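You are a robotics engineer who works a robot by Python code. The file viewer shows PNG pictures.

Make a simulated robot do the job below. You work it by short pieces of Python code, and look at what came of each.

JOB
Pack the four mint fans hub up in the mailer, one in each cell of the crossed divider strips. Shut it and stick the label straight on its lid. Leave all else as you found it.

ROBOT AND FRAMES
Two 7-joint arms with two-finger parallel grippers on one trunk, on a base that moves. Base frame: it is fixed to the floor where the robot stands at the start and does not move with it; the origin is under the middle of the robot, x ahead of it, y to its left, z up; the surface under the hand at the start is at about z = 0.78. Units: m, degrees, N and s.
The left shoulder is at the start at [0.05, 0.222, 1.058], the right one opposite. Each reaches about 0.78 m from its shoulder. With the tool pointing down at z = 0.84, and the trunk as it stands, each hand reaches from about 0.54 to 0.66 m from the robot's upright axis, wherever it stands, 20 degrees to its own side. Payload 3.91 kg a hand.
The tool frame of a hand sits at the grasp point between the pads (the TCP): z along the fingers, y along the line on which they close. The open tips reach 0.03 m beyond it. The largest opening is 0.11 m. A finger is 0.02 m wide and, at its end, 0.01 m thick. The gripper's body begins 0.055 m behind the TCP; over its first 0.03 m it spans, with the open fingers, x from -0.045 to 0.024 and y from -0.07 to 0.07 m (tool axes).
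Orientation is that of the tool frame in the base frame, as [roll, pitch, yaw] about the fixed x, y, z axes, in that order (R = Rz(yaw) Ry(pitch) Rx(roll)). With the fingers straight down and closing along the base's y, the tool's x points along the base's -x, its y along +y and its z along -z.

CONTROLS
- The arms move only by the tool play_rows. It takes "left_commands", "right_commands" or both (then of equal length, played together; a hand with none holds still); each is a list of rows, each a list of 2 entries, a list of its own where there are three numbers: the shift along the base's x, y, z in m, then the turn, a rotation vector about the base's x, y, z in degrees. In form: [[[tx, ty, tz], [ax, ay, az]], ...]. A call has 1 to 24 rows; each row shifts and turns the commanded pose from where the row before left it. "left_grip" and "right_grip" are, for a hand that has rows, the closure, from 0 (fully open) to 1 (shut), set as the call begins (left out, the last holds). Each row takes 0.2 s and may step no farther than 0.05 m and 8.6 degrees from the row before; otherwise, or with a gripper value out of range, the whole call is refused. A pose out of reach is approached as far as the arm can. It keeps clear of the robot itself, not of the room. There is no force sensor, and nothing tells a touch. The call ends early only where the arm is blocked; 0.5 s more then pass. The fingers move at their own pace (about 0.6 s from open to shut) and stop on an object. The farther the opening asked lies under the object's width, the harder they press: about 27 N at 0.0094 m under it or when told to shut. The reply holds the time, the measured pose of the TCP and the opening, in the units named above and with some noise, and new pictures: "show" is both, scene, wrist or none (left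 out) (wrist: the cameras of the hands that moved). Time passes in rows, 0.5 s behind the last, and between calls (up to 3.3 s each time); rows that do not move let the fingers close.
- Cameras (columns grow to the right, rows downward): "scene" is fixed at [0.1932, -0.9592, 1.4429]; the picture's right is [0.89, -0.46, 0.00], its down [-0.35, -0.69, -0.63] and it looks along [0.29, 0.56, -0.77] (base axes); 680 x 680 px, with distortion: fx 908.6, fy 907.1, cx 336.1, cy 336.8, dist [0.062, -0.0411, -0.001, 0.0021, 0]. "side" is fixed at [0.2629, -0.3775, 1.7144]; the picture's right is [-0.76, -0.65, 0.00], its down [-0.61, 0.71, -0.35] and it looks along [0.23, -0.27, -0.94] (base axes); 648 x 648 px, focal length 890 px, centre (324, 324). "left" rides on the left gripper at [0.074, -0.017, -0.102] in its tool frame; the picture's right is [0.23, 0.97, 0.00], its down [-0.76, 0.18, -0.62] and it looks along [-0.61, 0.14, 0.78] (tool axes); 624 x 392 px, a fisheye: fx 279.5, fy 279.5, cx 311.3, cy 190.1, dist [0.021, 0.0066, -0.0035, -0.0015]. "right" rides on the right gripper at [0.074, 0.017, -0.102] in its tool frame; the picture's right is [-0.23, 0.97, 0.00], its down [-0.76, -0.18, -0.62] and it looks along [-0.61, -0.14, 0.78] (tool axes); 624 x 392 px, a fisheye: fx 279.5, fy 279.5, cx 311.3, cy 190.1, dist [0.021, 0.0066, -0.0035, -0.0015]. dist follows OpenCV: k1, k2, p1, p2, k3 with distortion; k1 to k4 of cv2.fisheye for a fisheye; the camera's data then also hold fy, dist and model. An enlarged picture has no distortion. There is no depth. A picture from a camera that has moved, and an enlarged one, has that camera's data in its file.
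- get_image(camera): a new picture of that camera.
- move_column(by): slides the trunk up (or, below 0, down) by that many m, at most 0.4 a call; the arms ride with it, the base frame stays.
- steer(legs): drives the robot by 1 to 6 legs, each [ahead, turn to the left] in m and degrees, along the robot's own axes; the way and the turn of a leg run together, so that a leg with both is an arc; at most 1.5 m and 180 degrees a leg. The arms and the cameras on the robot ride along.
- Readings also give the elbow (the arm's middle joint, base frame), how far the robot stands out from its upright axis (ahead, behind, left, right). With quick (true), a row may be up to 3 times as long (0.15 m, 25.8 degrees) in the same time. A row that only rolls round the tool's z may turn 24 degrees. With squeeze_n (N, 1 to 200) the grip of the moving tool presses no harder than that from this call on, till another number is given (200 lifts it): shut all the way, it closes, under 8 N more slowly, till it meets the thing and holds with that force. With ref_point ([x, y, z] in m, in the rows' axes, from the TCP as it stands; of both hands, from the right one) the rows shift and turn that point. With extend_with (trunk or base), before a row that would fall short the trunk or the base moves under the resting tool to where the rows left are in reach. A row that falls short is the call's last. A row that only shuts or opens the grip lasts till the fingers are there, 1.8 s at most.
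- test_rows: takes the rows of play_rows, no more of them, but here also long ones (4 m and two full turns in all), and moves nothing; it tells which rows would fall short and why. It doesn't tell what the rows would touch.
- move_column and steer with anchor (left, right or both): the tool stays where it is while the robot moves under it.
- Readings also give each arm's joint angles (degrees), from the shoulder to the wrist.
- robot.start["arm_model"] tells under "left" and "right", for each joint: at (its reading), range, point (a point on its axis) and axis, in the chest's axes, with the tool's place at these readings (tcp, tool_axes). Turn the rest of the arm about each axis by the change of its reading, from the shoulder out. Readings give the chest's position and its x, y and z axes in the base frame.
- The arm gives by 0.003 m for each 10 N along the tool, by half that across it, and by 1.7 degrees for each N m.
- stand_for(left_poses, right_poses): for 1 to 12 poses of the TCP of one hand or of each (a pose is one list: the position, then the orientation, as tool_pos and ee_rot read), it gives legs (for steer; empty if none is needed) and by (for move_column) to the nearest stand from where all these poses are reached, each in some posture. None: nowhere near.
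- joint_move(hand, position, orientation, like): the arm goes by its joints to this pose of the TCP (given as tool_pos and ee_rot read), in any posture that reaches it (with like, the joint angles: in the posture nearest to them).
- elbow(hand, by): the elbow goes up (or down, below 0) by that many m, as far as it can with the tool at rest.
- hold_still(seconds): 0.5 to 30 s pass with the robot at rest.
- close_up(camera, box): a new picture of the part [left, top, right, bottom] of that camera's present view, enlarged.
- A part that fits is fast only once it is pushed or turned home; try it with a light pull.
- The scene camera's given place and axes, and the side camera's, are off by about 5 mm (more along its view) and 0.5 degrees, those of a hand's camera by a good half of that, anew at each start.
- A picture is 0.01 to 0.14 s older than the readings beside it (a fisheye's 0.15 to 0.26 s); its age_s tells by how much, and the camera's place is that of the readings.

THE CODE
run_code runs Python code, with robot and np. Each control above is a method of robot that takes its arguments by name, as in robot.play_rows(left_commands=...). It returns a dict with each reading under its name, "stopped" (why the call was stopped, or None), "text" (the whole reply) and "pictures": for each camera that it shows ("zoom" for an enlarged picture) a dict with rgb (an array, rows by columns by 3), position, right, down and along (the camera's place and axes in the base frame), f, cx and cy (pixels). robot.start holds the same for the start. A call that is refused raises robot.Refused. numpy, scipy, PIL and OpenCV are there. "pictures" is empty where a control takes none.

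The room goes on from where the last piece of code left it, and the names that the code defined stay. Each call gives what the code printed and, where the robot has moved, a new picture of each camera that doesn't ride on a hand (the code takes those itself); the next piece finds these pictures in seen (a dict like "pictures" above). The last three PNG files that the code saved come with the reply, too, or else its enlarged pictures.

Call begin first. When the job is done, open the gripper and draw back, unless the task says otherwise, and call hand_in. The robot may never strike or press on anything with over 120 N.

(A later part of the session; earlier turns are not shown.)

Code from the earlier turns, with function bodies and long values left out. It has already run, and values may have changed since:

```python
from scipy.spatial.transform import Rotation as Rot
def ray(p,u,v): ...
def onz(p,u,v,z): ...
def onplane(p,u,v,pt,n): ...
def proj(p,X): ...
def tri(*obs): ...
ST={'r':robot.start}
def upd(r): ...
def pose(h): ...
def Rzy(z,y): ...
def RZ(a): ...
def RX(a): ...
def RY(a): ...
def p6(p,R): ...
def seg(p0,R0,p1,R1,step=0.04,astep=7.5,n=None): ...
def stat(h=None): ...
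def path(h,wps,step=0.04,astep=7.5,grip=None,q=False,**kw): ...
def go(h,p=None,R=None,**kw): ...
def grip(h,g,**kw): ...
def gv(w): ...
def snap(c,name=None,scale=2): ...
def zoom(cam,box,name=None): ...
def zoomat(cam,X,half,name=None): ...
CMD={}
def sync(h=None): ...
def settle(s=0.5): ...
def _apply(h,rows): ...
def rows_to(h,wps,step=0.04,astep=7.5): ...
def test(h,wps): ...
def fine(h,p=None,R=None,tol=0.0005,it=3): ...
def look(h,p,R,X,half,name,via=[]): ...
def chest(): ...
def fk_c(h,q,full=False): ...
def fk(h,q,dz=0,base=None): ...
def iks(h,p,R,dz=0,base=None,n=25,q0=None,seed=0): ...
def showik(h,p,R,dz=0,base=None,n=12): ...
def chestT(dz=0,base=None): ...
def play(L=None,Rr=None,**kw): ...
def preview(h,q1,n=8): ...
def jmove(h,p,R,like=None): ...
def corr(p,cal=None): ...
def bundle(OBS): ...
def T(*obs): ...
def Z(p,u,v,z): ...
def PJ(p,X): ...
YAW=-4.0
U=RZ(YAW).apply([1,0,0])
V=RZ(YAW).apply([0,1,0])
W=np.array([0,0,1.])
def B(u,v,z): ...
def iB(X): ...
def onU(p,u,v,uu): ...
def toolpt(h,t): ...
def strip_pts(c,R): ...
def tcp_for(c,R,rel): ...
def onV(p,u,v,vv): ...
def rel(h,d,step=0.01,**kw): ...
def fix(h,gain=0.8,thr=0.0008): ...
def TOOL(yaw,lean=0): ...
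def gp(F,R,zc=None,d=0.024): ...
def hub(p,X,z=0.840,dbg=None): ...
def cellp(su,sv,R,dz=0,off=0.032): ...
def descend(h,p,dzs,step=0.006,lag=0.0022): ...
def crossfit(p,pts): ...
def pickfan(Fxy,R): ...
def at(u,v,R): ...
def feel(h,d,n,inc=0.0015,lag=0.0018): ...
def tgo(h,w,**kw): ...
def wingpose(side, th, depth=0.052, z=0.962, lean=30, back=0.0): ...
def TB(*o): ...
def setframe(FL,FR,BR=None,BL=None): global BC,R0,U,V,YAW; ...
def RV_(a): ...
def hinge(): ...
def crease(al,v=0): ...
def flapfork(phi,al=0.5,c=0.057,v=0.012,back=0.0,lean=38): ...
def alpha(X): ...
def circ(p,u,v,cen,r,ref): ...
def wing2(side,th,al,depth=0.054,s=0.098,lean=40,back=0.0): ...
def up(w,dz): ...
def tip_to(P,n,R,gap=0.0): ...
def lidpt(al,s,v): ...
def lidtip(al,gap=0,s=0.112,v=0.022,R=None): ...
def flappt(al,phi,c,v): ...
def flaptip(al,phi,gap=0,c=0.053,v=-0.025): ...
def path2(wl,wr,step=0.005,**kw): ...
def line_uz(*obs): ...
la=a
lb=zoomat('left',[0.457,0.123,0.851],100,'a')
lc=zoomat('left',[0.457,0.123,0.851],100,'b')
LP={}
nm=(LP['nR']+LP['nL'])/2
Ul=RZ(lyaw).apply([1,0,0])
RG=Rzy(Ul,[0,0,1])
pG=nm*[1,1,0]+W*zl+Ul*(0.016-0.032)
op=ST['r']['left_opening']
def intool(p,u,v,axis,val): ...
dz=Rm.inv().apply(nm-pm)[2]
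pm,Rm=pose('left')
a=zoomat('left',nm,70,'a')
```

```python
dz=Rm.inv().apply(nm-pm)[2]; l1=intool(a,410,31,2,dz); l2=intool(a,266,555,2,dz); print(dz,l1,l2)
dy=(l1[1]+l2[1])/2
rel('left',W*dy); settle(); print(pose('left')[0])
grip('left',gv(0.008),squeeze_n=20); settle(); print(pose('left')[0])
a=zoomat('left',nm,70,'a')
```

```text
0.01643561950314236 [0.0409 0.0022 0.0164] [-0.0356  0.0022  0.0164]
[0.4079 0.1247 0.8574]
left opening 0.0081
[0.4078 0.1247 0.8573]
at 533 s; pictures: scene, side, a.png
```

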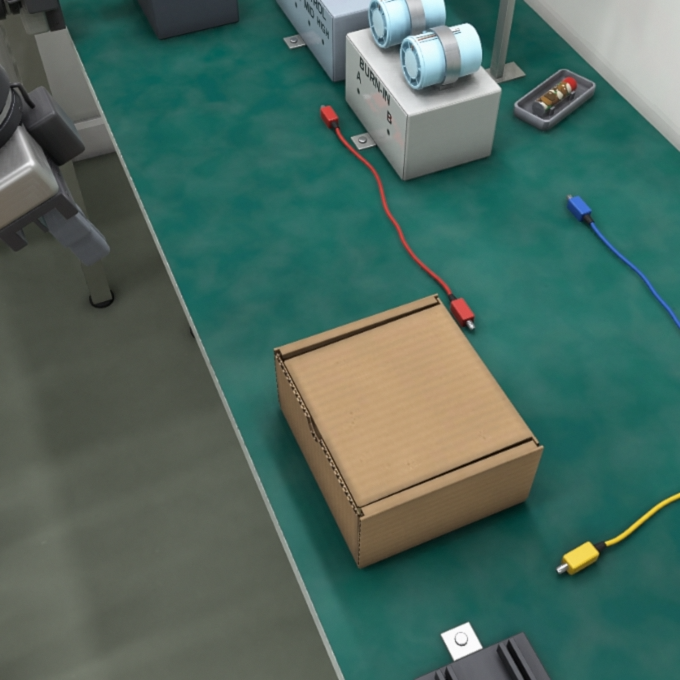

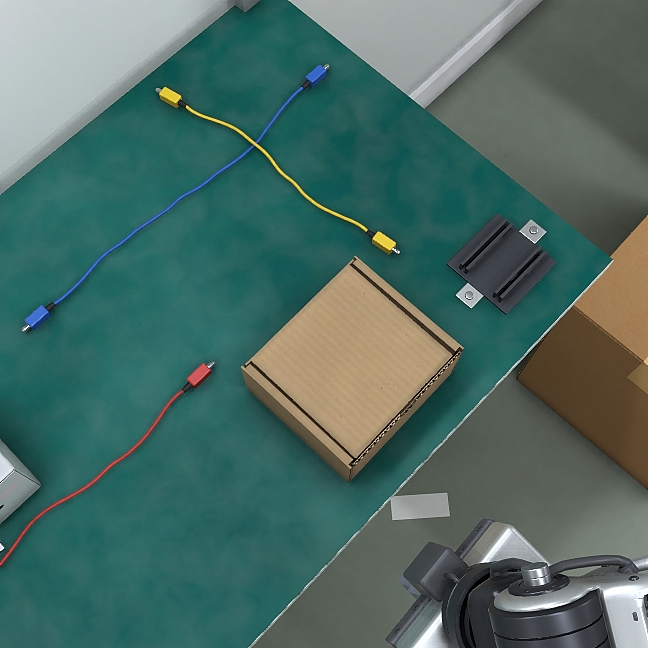

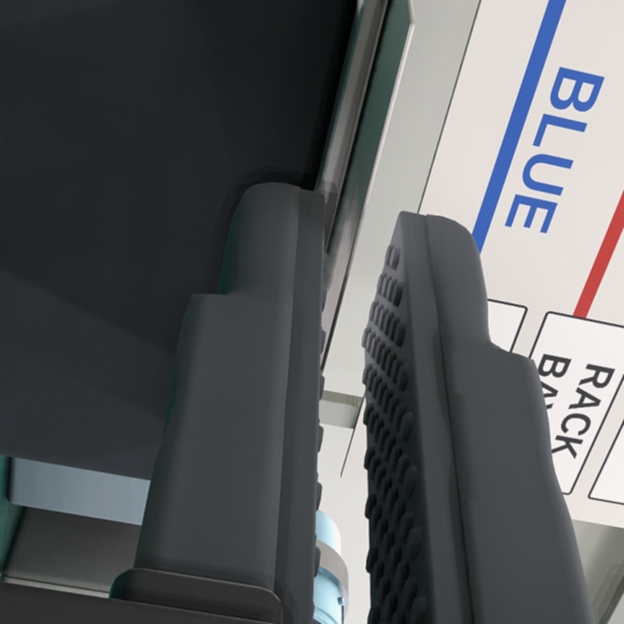

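```python
print(intool(a,413,26,2,0.0175))
rel('left',-W*.001); settle(); print(pose('left')[0])
grip('left',1.0,squeeze_n=25); settle(); gl=pose('left'); print(gl[0])
a=zoomat('left',nm+Ul*.01,100,'a')
rel('left',W*.008-Ul*.002,step=0.002); settle(); print(pose('left')[0]-CMD['left'][0])
b=zoomat('left',nm+Ul*.01,100,'b')
```

```text
[ 0.0399 -0.002   0.0175]
[0.4082 0.1255 0.8566]
left opening 0.0
[0.4082 0.1255 0.8567]
[-0.001  -0.0001 -0.0013]
at 537 s; pictures: scene, side, a.png, b.png
```

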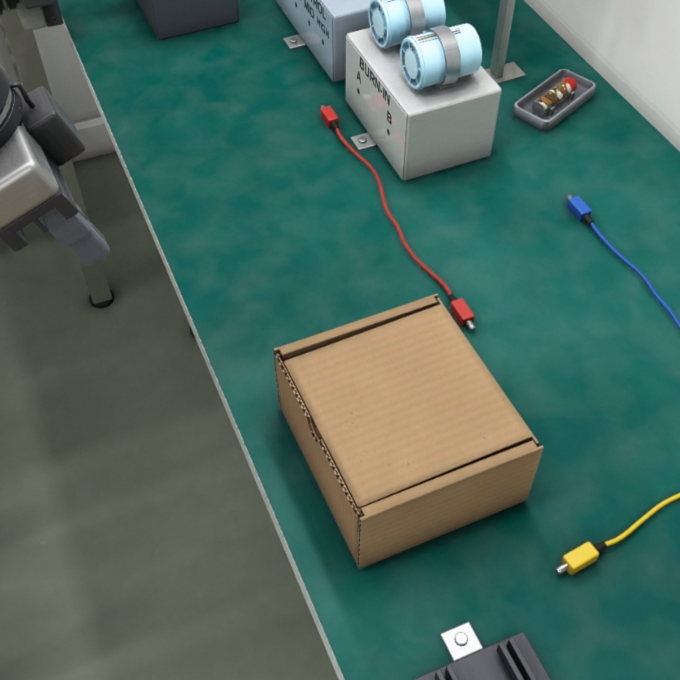

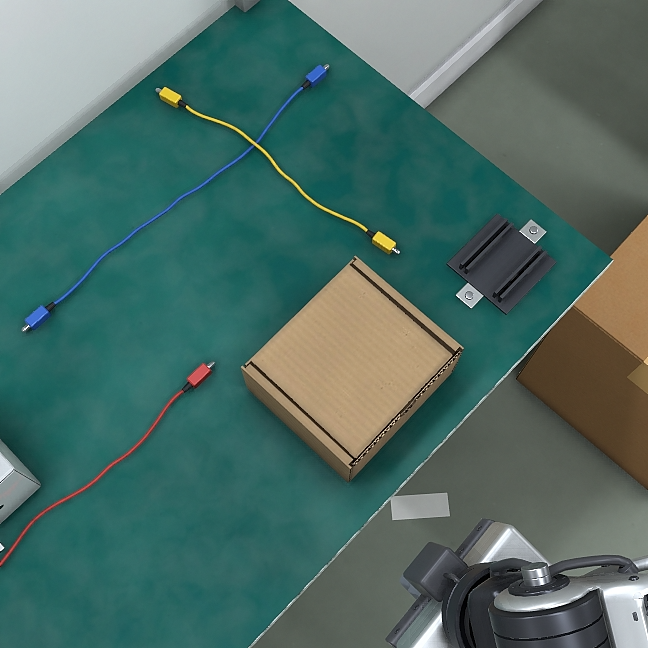

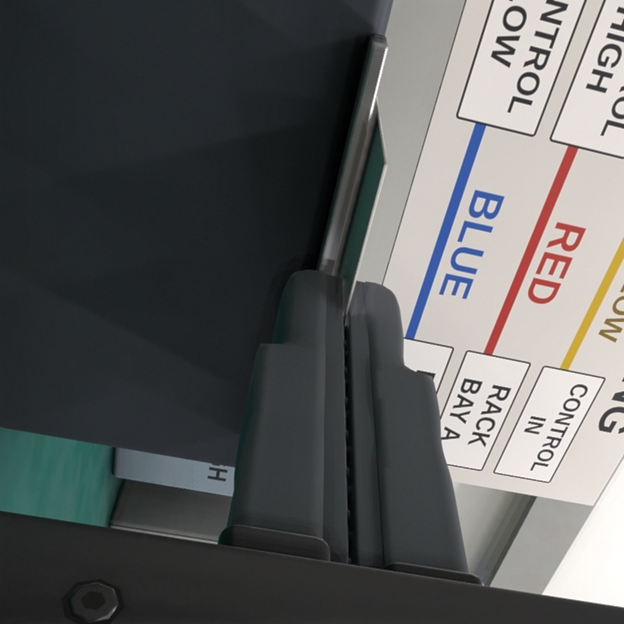

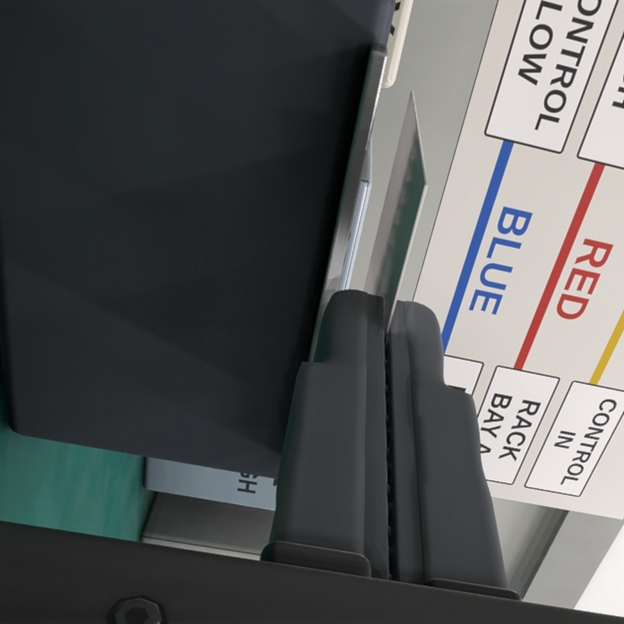

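```python
Vl=np.cross(W,Ul)
tgo('left',[(CMD['left'][0]+W*.04-Ul*.02,None),([0.33,0.08,0.98],Rot.from_rotvec(Vl*np.radians(20))*RG)],step=0.02); settle(); stat('left')
a=zoomat('left',toolpt('left',[0,0,0.045]),100,'a')
r=upd(robot.steer(legs=[[0,-87],[0.435,0],[0,87]]));print(r['stopped']);settle();sync();stat();print(ST['r']['robot x, y, heading'])
b=zoomat('side',toolpt('left',[0,0,0.045]),100,'b')
```

```text
left at [0.3304 0.079  0.9792] err [ 0.4 -1.  -0.8] mm, 0.1 deg, open 0.0
left [0.3307, 0.0791, 0.9793] [109.9, 0.0, 86.3] open 0.0 q [48.6, 77.9, -83.8, 134.4, -18.6, -56.7, 8.7] el [0.0178, 0.3258, 1.1422]
None
left [0.3188, -0.3368, 0.9783] [109.8, 0.0, 88.8] open 0.0 q [48.3, 78.0, -83.7, 134.4, -18.9, -56.6, 8.8] el [-0.0044, -0.1033, 1.1402]
right [0.2514, -0.889, 1.0009] [179.8, 20.1, -178.2] open 0.0 q [74.8, 77.0, -76.9, 134.6, 69.9, -79.6, 56.3] el [0.0108, -1.1199, 1.1776]
[-0.1173, -0.6124, -0.2]
at 551 s; pictures: scene, side, a.png, b.png
```

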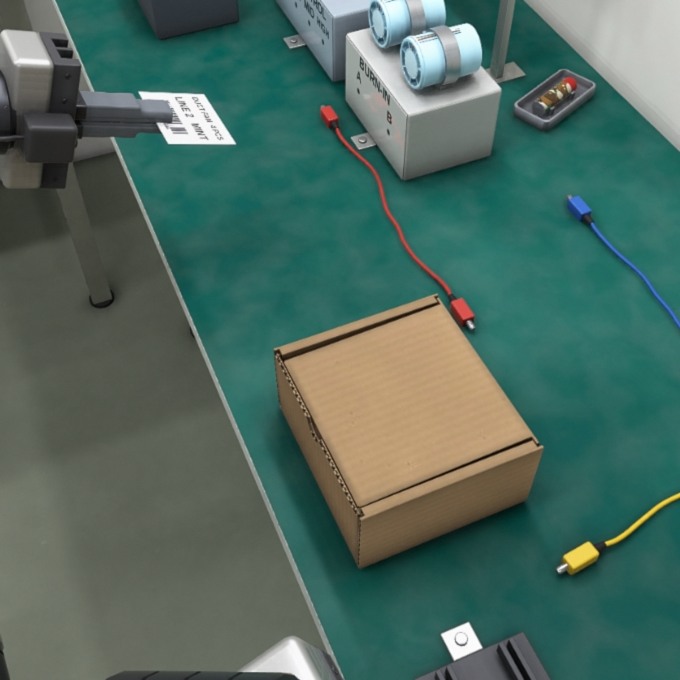

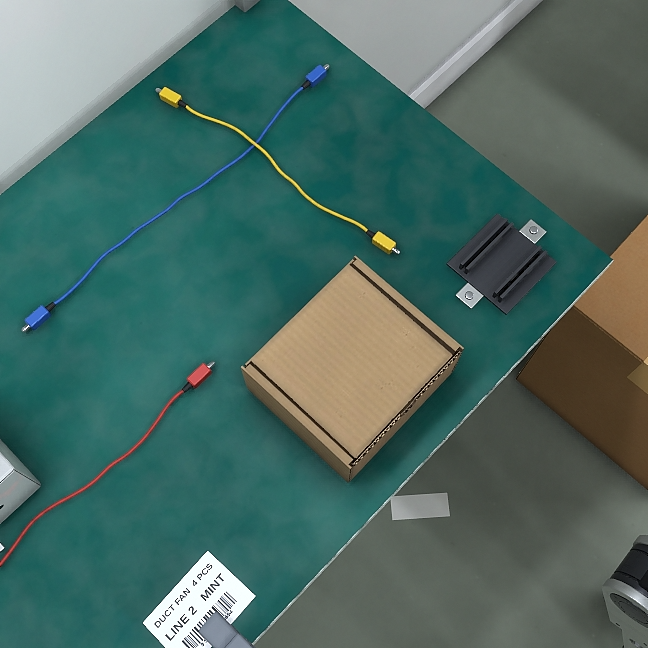

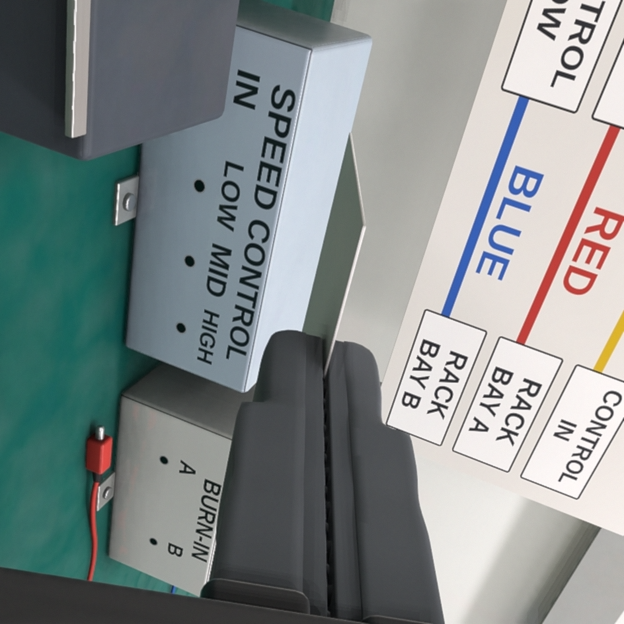

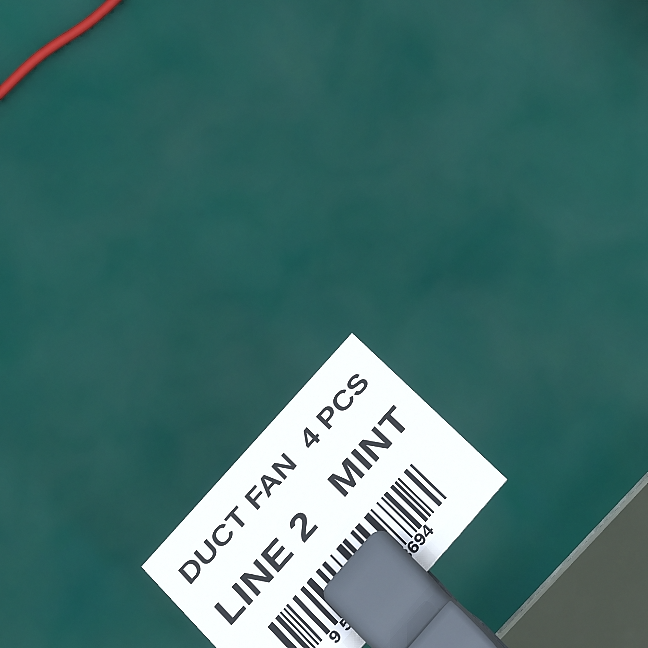

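```python
TH=20
RLB=Rot.from_rotvec(V*np.radians(TH))*Rzy(U,W)
farT=np.array([-0.0015,0,0.0776])
def labelpose(u=0.031,v=0.0,z=0.8589,R=None):
    R=R or RLB; return B(u,v,z)-R.apply(farT),R
w=[(labelpose(z=0.93,v=0.10)[0],RLB),labelpose(z=0.90),labelpose(z=0.872)]
test('left',w+[labelpose(),(labelpose()[0]-RLB.apply([0,0,0.05]),None)])
tgo('left',w,step=0.025); settle(1); stat('left'); print(pose('left')[0]-CMD['left'][0])
a=zoomat('side',B(0,0,0.86),125,'a'); b=zoomat('scene',B(0,0,0.86),150,'b')
```

```text
every row is in reach
left at [ 0.3848 -0.6073  0.8973] err [ 0.9735 -0.2433 -1.2408] mm, 0.3 deg, open 0.0
left [0.3845, -0.6071, 0.8973] [110.0, 0.4, 86.8] open 0.0 q [48.9, 18.6, -88.5, 98.2, -21.1, -76.9, 1.7] el [0.1472, -0.3143, 1.0021]
[ 0.0007 -0.     -0.0012]
at 555 s; pictures: scene, side, a.png, b.png
```

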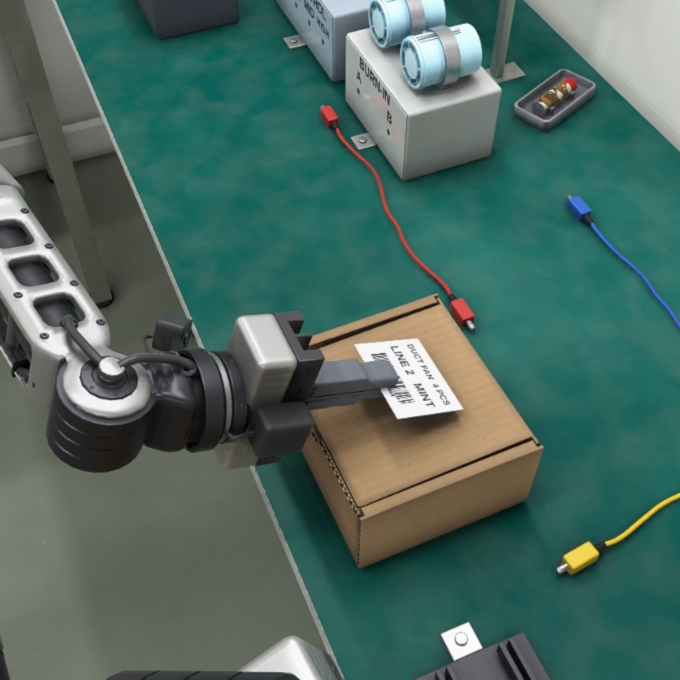

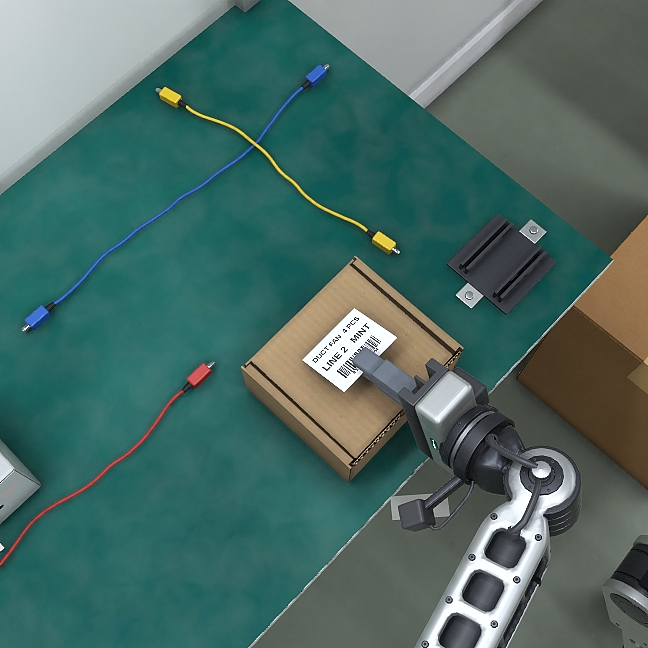

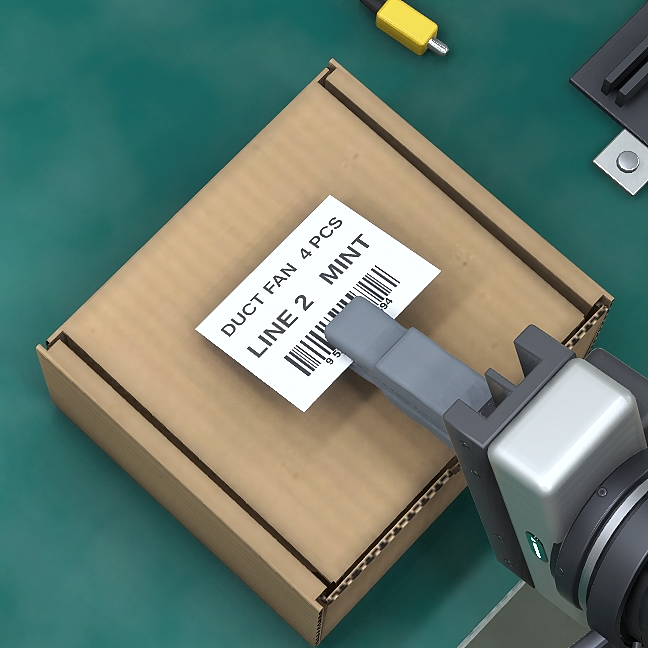

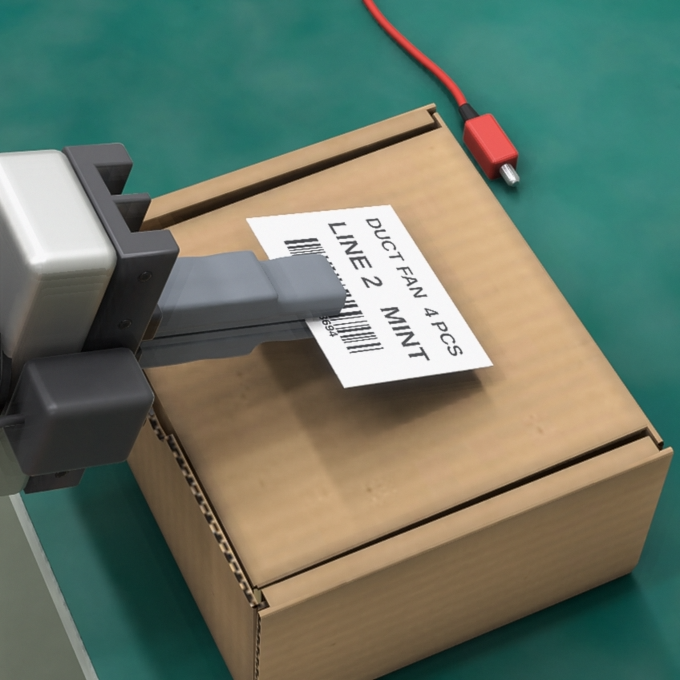

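```python
C={k:iB(T((a,*p1),(b,*p2))[0]) for k,(p1,p2) in dict(fL=((195,329),(390,205)),fR=((331,195),(494,365)),nR=((441,271),(344,388)),nL=((305,412),(246,218))).items()}
for k in C: print(k,C[k])
def skew(C):
    dv=C['fL']-C['fR']+C['nL']-C['nR']; du=C['fL']-C['nL']+C['fR']-C['nR']
    return -np.degrees(np.arctan2(dv[0],dv[1])),np.degrees(np.arctan2(du[1],du[0]))
print('skew',skew(C))
print('model far mid',iB(toolpt('left',farT)))
print('lid edges',iB(Z(a,66,334,0.8595)),iB(Z(a,333,582,0.855)),iB(Z(a,321,82,0.8595)),iB(Z(a,583,317,0.855)))
print('lid marks',TB((a,462,256),(b,374,489)),TB((a,351,159),(b,535,421)))
```

```text
fL [0.033  0.0396 0.8686]
fR [ 0.0325 -0.0373  0.8695]
nR [-0.0243 -0.0371  0.8897]
nL [-0.0244  0.0394  0.8903]
skew (np.float64(-0.1284123221340577), np.float64(-0.04350668174891106))
model far mid [ 0.0317 -0.0002  0.8708]
lid edges [0.0704 0.0738 0.8595] [-0.0716  0.0732  0.855 ] [ 0.0712 -0.0738  0.8595] [-0.0715 -0.072   0.855 ]
lid marks (array([-0.0209, -0.0576,  0.8569]), [0.0007, 0.0007]) (array([ 0.039 , -0.0572,  0.8593]), [0.0003, 0.0003])
at 555 s; pictures: none, as the robot has not moved
```

```python
RPr=TOOL(YAW+90,15)
def presspose(u,v,z,R=None):
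    R=R or RPr   # middle of the lowest edge of the shut tip at (u,v,z)
    return B(u,v,z+0.003)-R.apply([0.0065,0,0.029]),R
w=[([0.38,-0.80,1.0],TOOL(60,15)),presspose(0.034,-0.05,0.93),presspose(0.034,0.0,0.885)]
test('right',w+[presspose(0.034,0,0.858)])
tgo('right',w,step=0.025,grip=1.0); settle(); stat('right')
z0=pose('left')[0][2]
rel('left',-W*.006-U*.0015-V*.001,step=0.002); settle(); print(pose('left')[0][2]-z0)
a=zoomat('right',B(0.015,-0.02,0.865),90,'a'); c=zoomat('left',B(0.02,0.02,0.865),70,'c')
```

```text
every row is in reach
right at [ 0.4614 -0.6153  0.9204] err [ 1.9247 -1.2751  2.7058] mm, 0.4 deg, open 0.0
right [0.4611, -0.6152, 0.9204] [180.0, 14.8, -93.5] open 0.0 q [76.2, 1.7, -78.9, 41.2, 84.3, -76.9, -49.8] el [0.2207, -0.8243, 1.1271]
-0.0039000000000000146
at 561 s; pictures: scene, side, a.png, c.png
```

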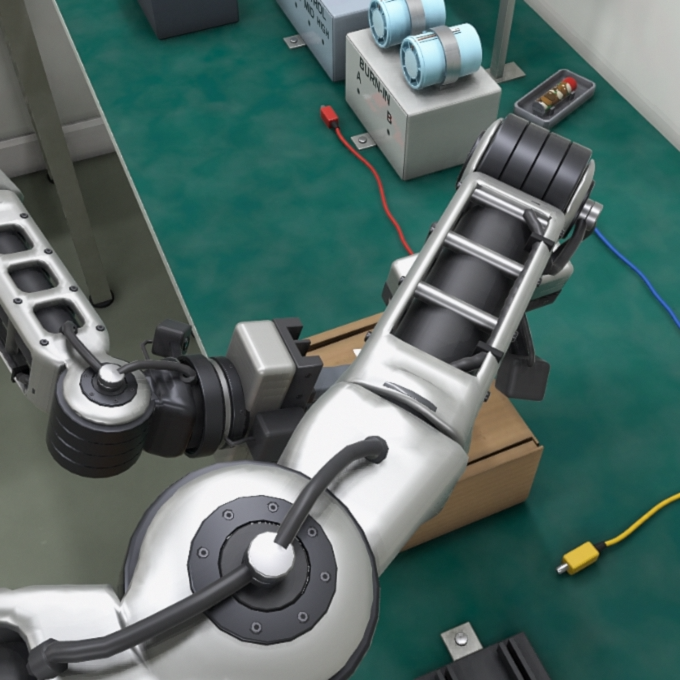

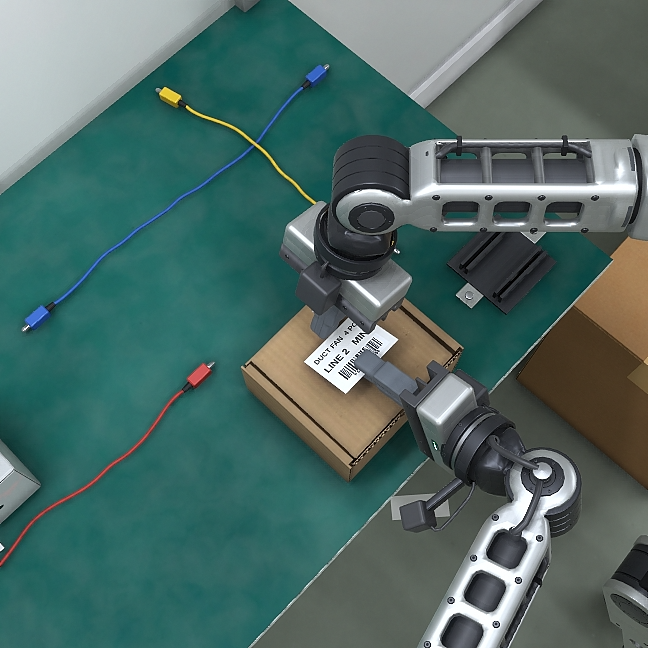

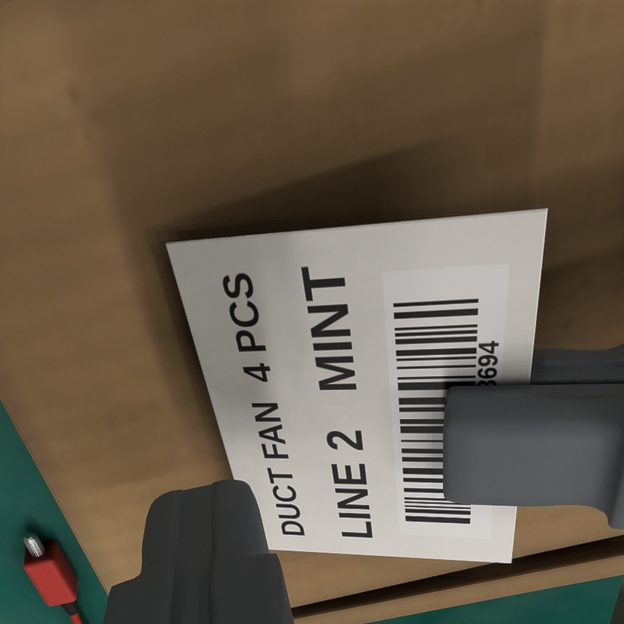

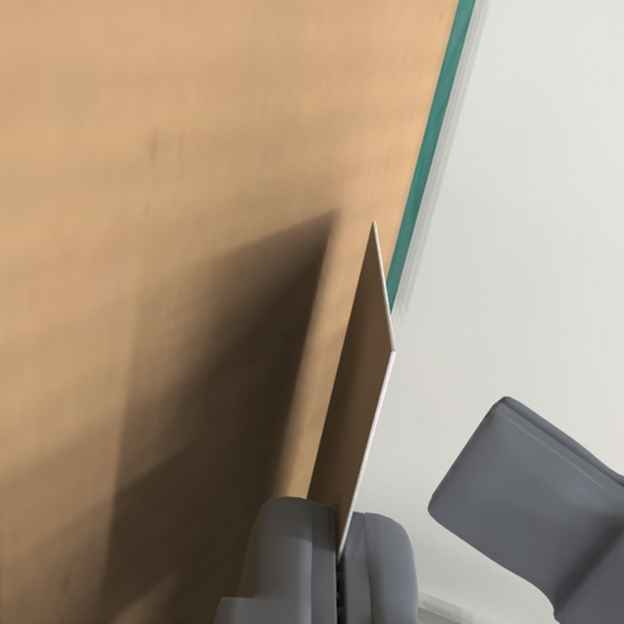

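```python
for i in range(5):
    rel('left',-W*.0015); settle(); d=pose('left')[0][2]-z0; print(round(d,4),np.round((pose('left')[0]-CMD['left'][0])*1000,1),ST['r']['left_ee_rot'])
    if d<-0.0088: break
a=zoomat('right',B(0.015,-0.02,0.865),90,'a'); c=zoomat('left',B(0.02,0.02,0.865),70,'c'); b=zoomat('side',B(0,0,0.86),70,'b')
```

```text
-0.0062 [1.4 0.7 0.2] [110.0, 0.4, 86.8]
-0.0074 [2.4 1.1 0.5] [110.0, 0.4, 86.8]
-0.0101 [ 1.9  0.6 -0.7] [110.0, 0.4, 86.8]
at 564 s; pictures: scene, side, a.png, c.png, b.png
```

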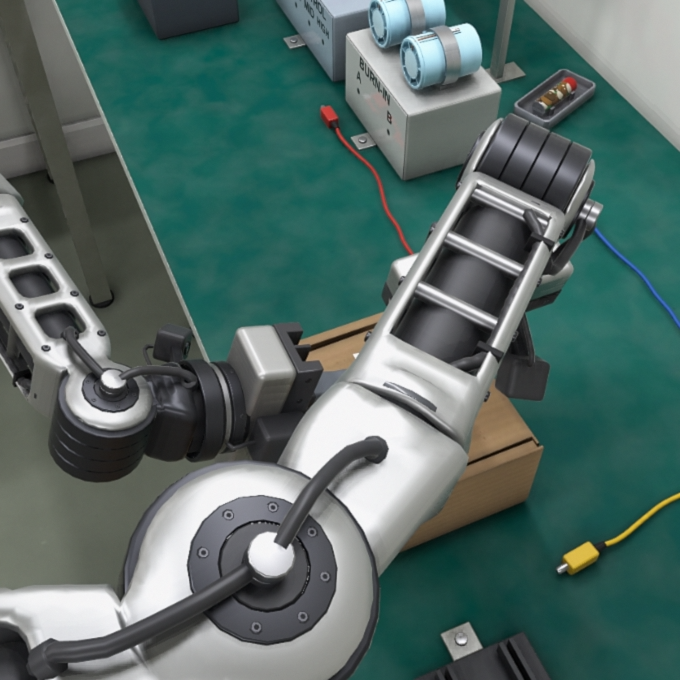

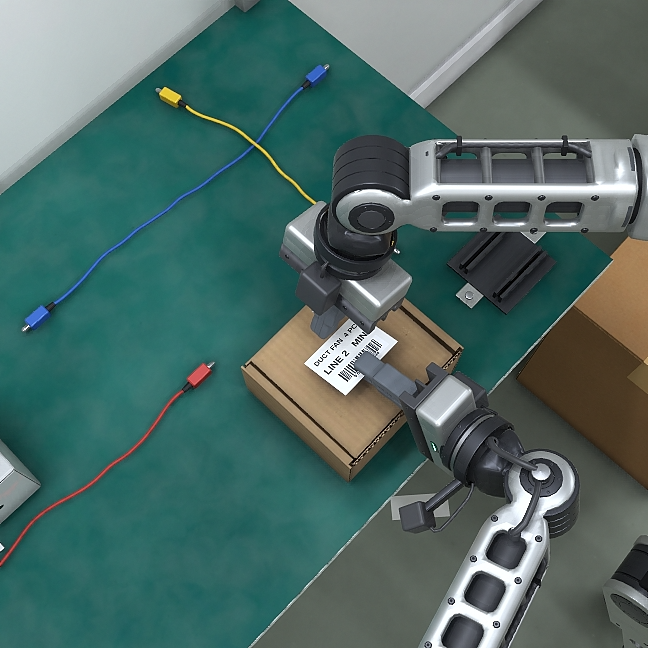

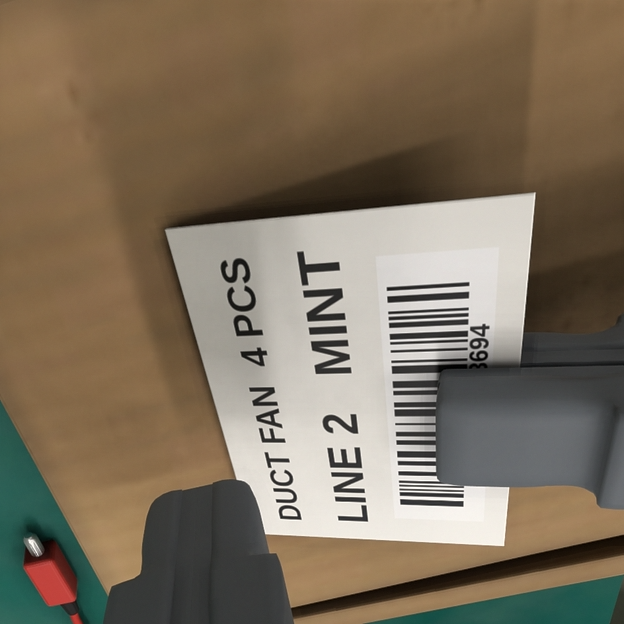

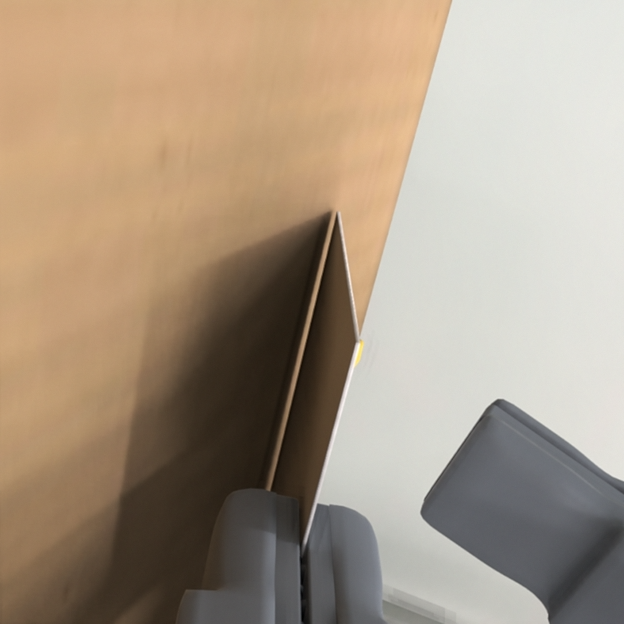

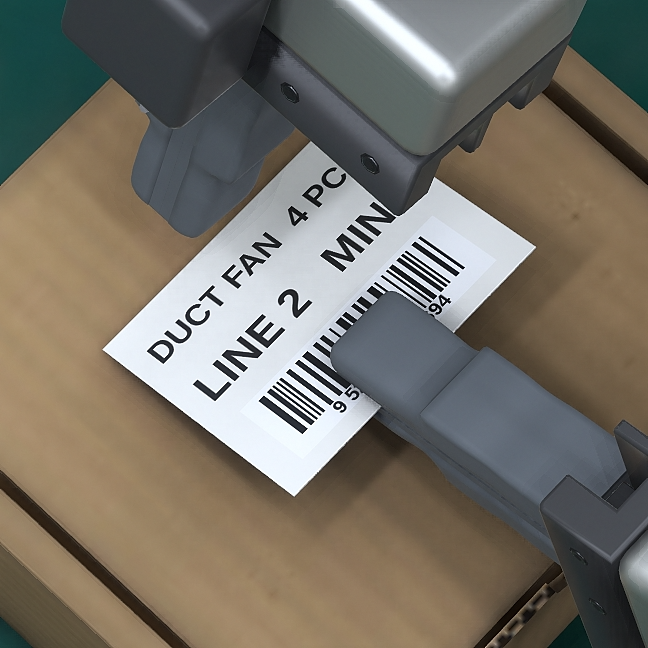

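```python
print([iB(Z(b,u,v,0.8595)) for u,v in[(103,350)]])
go('right',*presspose(0.0305,0.0,0.868),step=0.005); settle()
def rtip(): return iB(toolpt('right',[0.0065,0,0.029])-W*.003)
print(rtip())
hit=feel('right',-W,9,inc=0.0013,lag=0.0022); print(hit,rtip())
a=zoomat('right',B(0.015,-0.02,0.865),100,'a'); c=zoomat('left',B(0.02,0.02,0.865),70,'c')
```

```text
[array([0.0309, 0.0391, 0.8595])]
right at [ 0.456  -0.6131  0.9023] err [0.0192 0.7292 1.6058] mm, 0.4 deg, open 0.0
[0.0306 0.0005 0.8697]
0 [ 0.0296 -0.0016  0.8996] lag -1.7
1 [ 0.0299 -0.0012  0.8988] lag -1.2
2 [ 0.03   -0.0012  0.8982] lag -0.5
3 [ 0.0288 -0.002   0.8977] lag 0.3
right at [ 0.4542 -0.6144  0.8972] err [-1.7808 -0.5708  3.0058] mm, 0.4 deg, open 0.0
4 [ 0.0301 -0.0012  0.8953] lag -0.8
5 [ 0.0309 -0.0021  0.8956] lag 0.8
right at [ 0.4563 -0.615   0.8956] err [ 0.3192 -1.1708  4.0058] mm, 0.2 deg, open 0.0
6 [ 0.031  -0.0025  0.8955] lag 2.0
right at [ 0.4561 -0.6135  0.8946] err [0.1192 0.3292 4.3058] mm, 0.3 deg, open 0.0
7 [ 0.0307 -0.0009  0.8945] lag 2.3
True [0.0306 0.0003 0.8618]
at 575 s; pictures: scene, side, a.png, c.png
```

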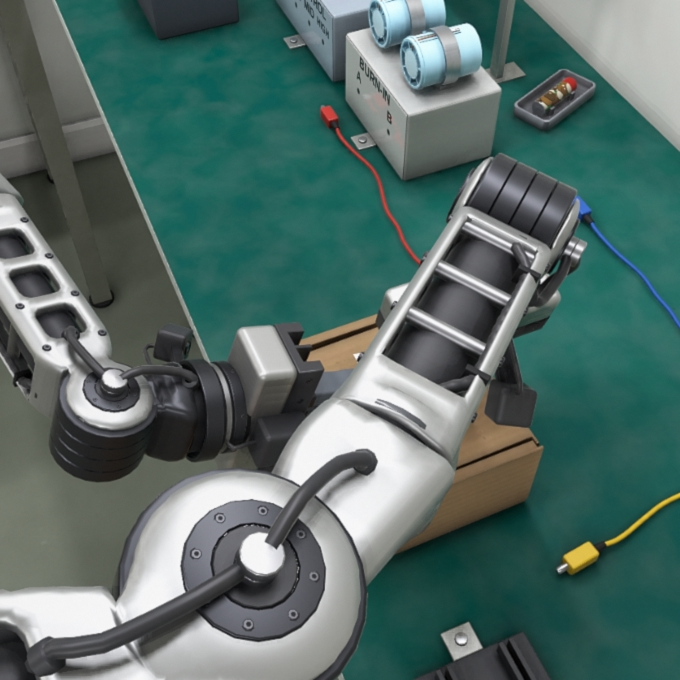

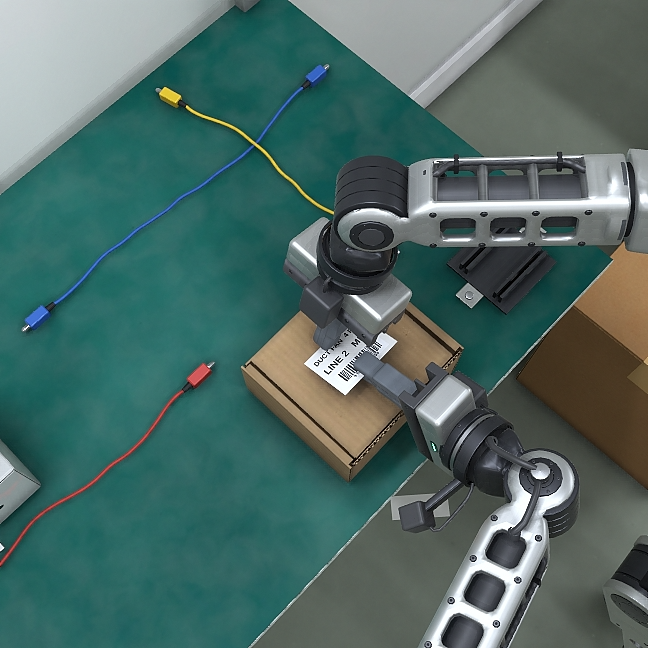

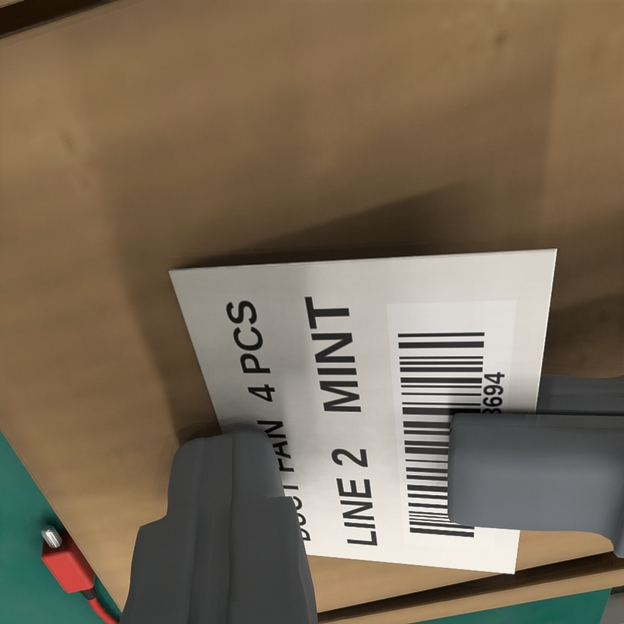

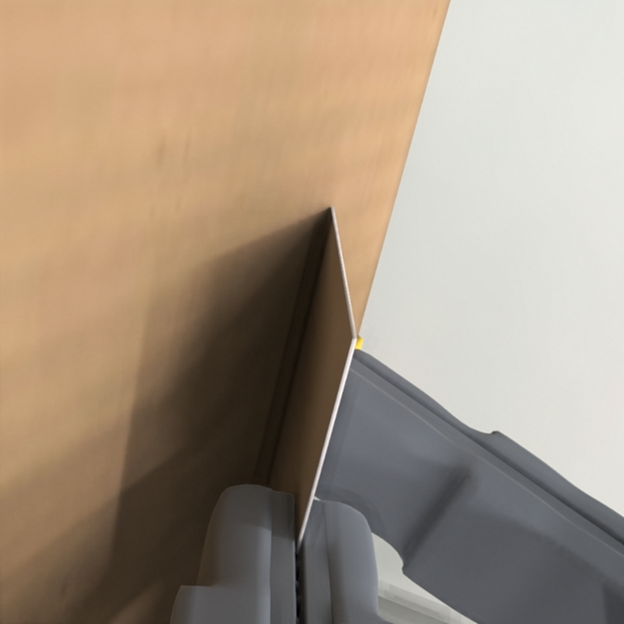

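```python
grip('left',gv(0.005),squeeze_n=25); settle(); print(rtip())
c=zoomat('left',B(0.02,0.02,0.865),70,'c')
rel('left',-U*.022+W*.002,step=0.002); settle(); print(rtip())
a=zoomat('right',B(0.005,-0.02,0.865),110,'a'); b=zoomat('side',B(0,0,0.86),70,'b')
```

```text
left opening 0.0041
[0.0308 0.0004 0.8617]
[ 0.0305 -0.0007  0.8609]
at 579 s; pictures: scene, side, c.png, a.png, b.png
```

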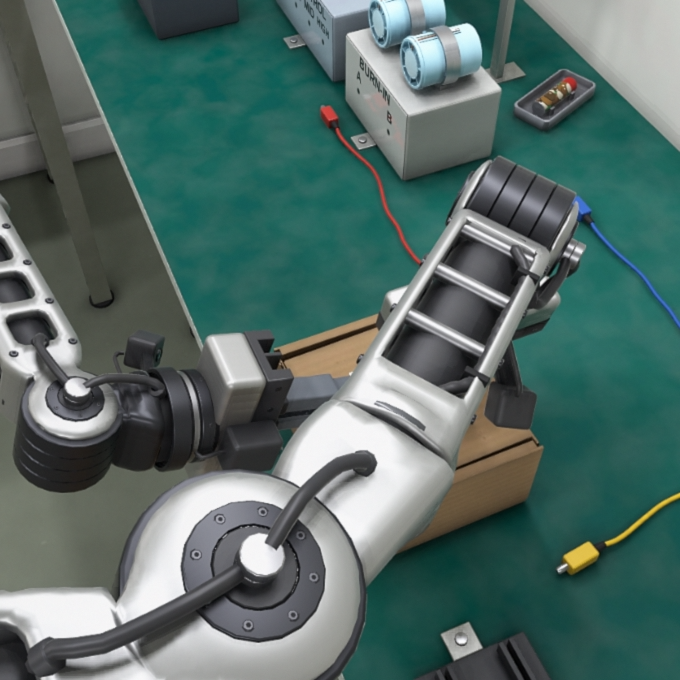

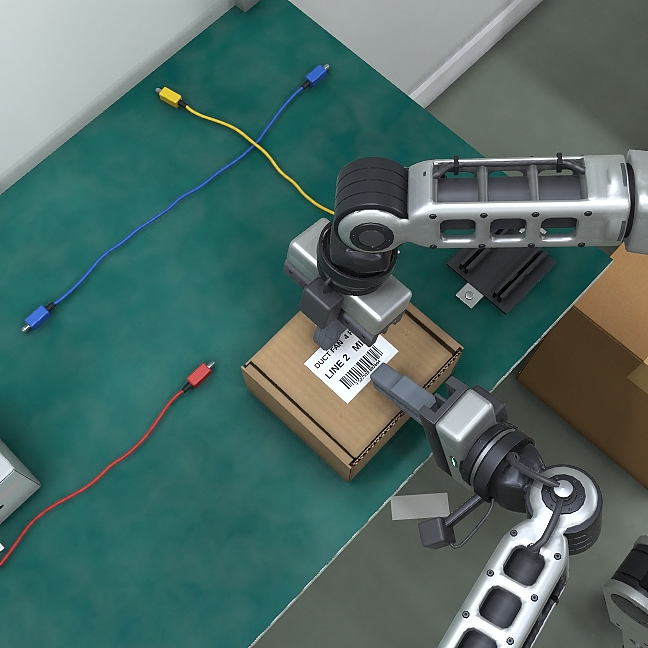

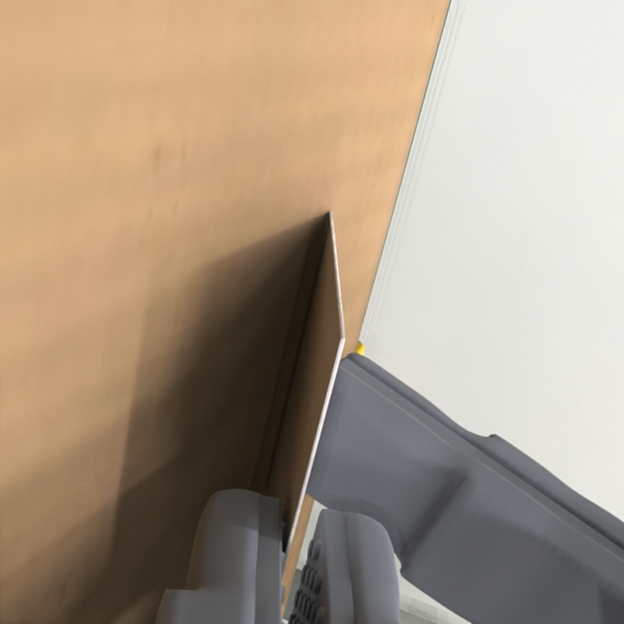

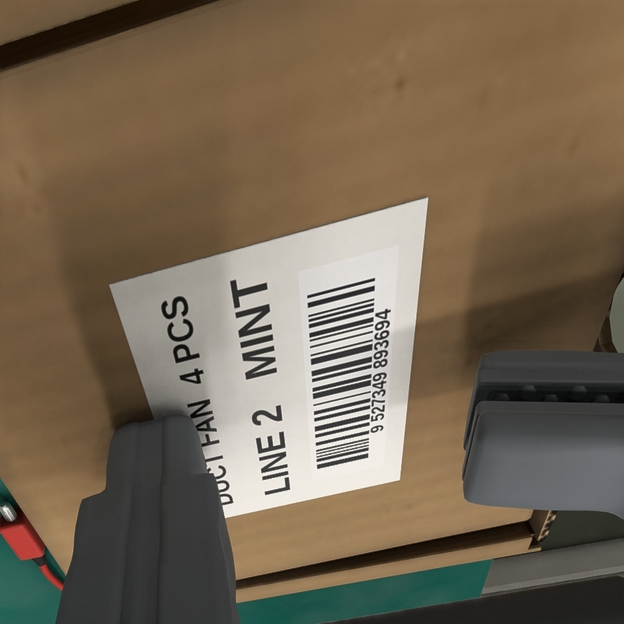

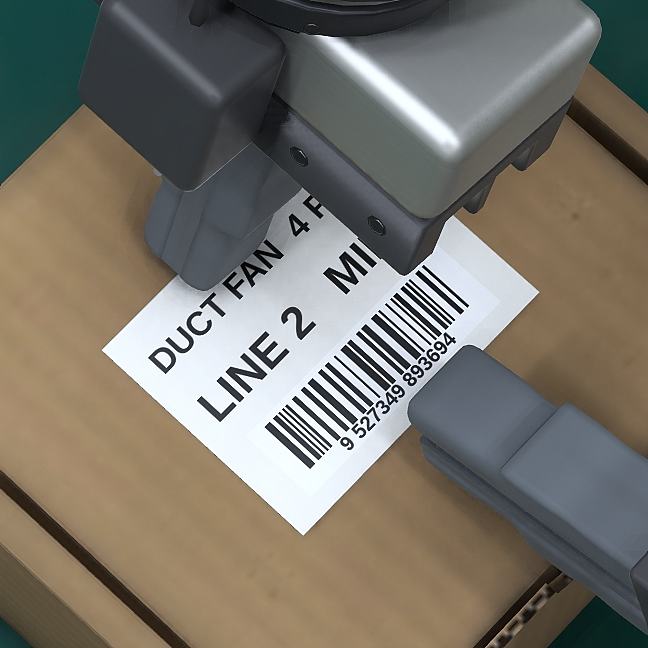

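```python
tgo('left',[(CMD['left'][0]-U*.02+W*.03,None),([0.31,-0.45,0.97],None)],step=0.02)
settle(1); rel('right',W*.015,step=0.004)
def lidz(u): return 0.8577+0.04*u
for (u,v) in [(0.001,0.0),(-0.017,-0.026),(0.019,-0.026),(0.019,0.026),(-0.017,0.026),(0.001,0.0)]:
    tgo('right',[presspose(u,v,lidz(u)+0.012)],step=0.02,q=True)
    go('right',*presspose(u,v,lidz(u)+0.002),step=0.003,q=True)
    p,R=presspose(u,v,lidz(u)-0.0025); play(None,seg(*CMD['right'],p,R,n=4)); settle(1.5)
    print((u,v),rtip(),'lag',np.round((pose('right')[0]-CMD['right'][0])*1000,1))
    p,R=presspose(u,v,lidz(u)+0.012); play(None,seg(*CMD['right'],p,R,n=4))
rel('right',W*.05,step=0.02)
tgo('right',[([0.38,-0.80,1.0],TOOL(60,15)),([0.25,-0.92,1.0],TOOL(10,15))]); settle(2)
a=zoomat('side',B(0,0,0.86),125,'a'); b=zoomat('scene',B(0,0,0.85),150,'b')
```

```text
left at [ 0.3097 -0.4499  0.9734] err [-0.3  0.1  3.4] mm, 0.4 deg, open 0.0039
(0.001, 0.0) [ 0.0023 -0.0013  0.8593] lag [ 1.2 -1.2  4.1]
(-0.017, -0.026) [-0.0172 -0.028   0.8586] lag [-0.3 -1.9  4.1]
(0.019, -0.026) [ 0.0179 -0.0266  0.8606] lag [-1.1 -0.6  4.6]
right at [ 0.4455 -0.5892  0.9054] err [-0.4527 -1.9732  2.2458] mm, 0.4 deg, open 0.0
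(0.019, 0.026) [0.019  0.0241 0.8591] lag [-0.2 -1.9  3.1]
right at [ 0.4076 -0.5871  0.8916] err [-2.409  -1.8862 -0.1142] mm, 0.4 deg, open 0.0
(-0.017, 0.026) [-0.018   0.026   0.8582] lag [-1.   0.1  3.7]
(0.001, 0.0) [ 0.0014 -0.0011  0.858 ] lag [ 0.3 -1.   2.8]
right at [ 0.2488 -0.9218  0.9993] err [-1.2 -1.8 -0.7] mm, 0.4 deg, open 0.0
at 623 s; pictures: scene, side, a.png, b.png
```

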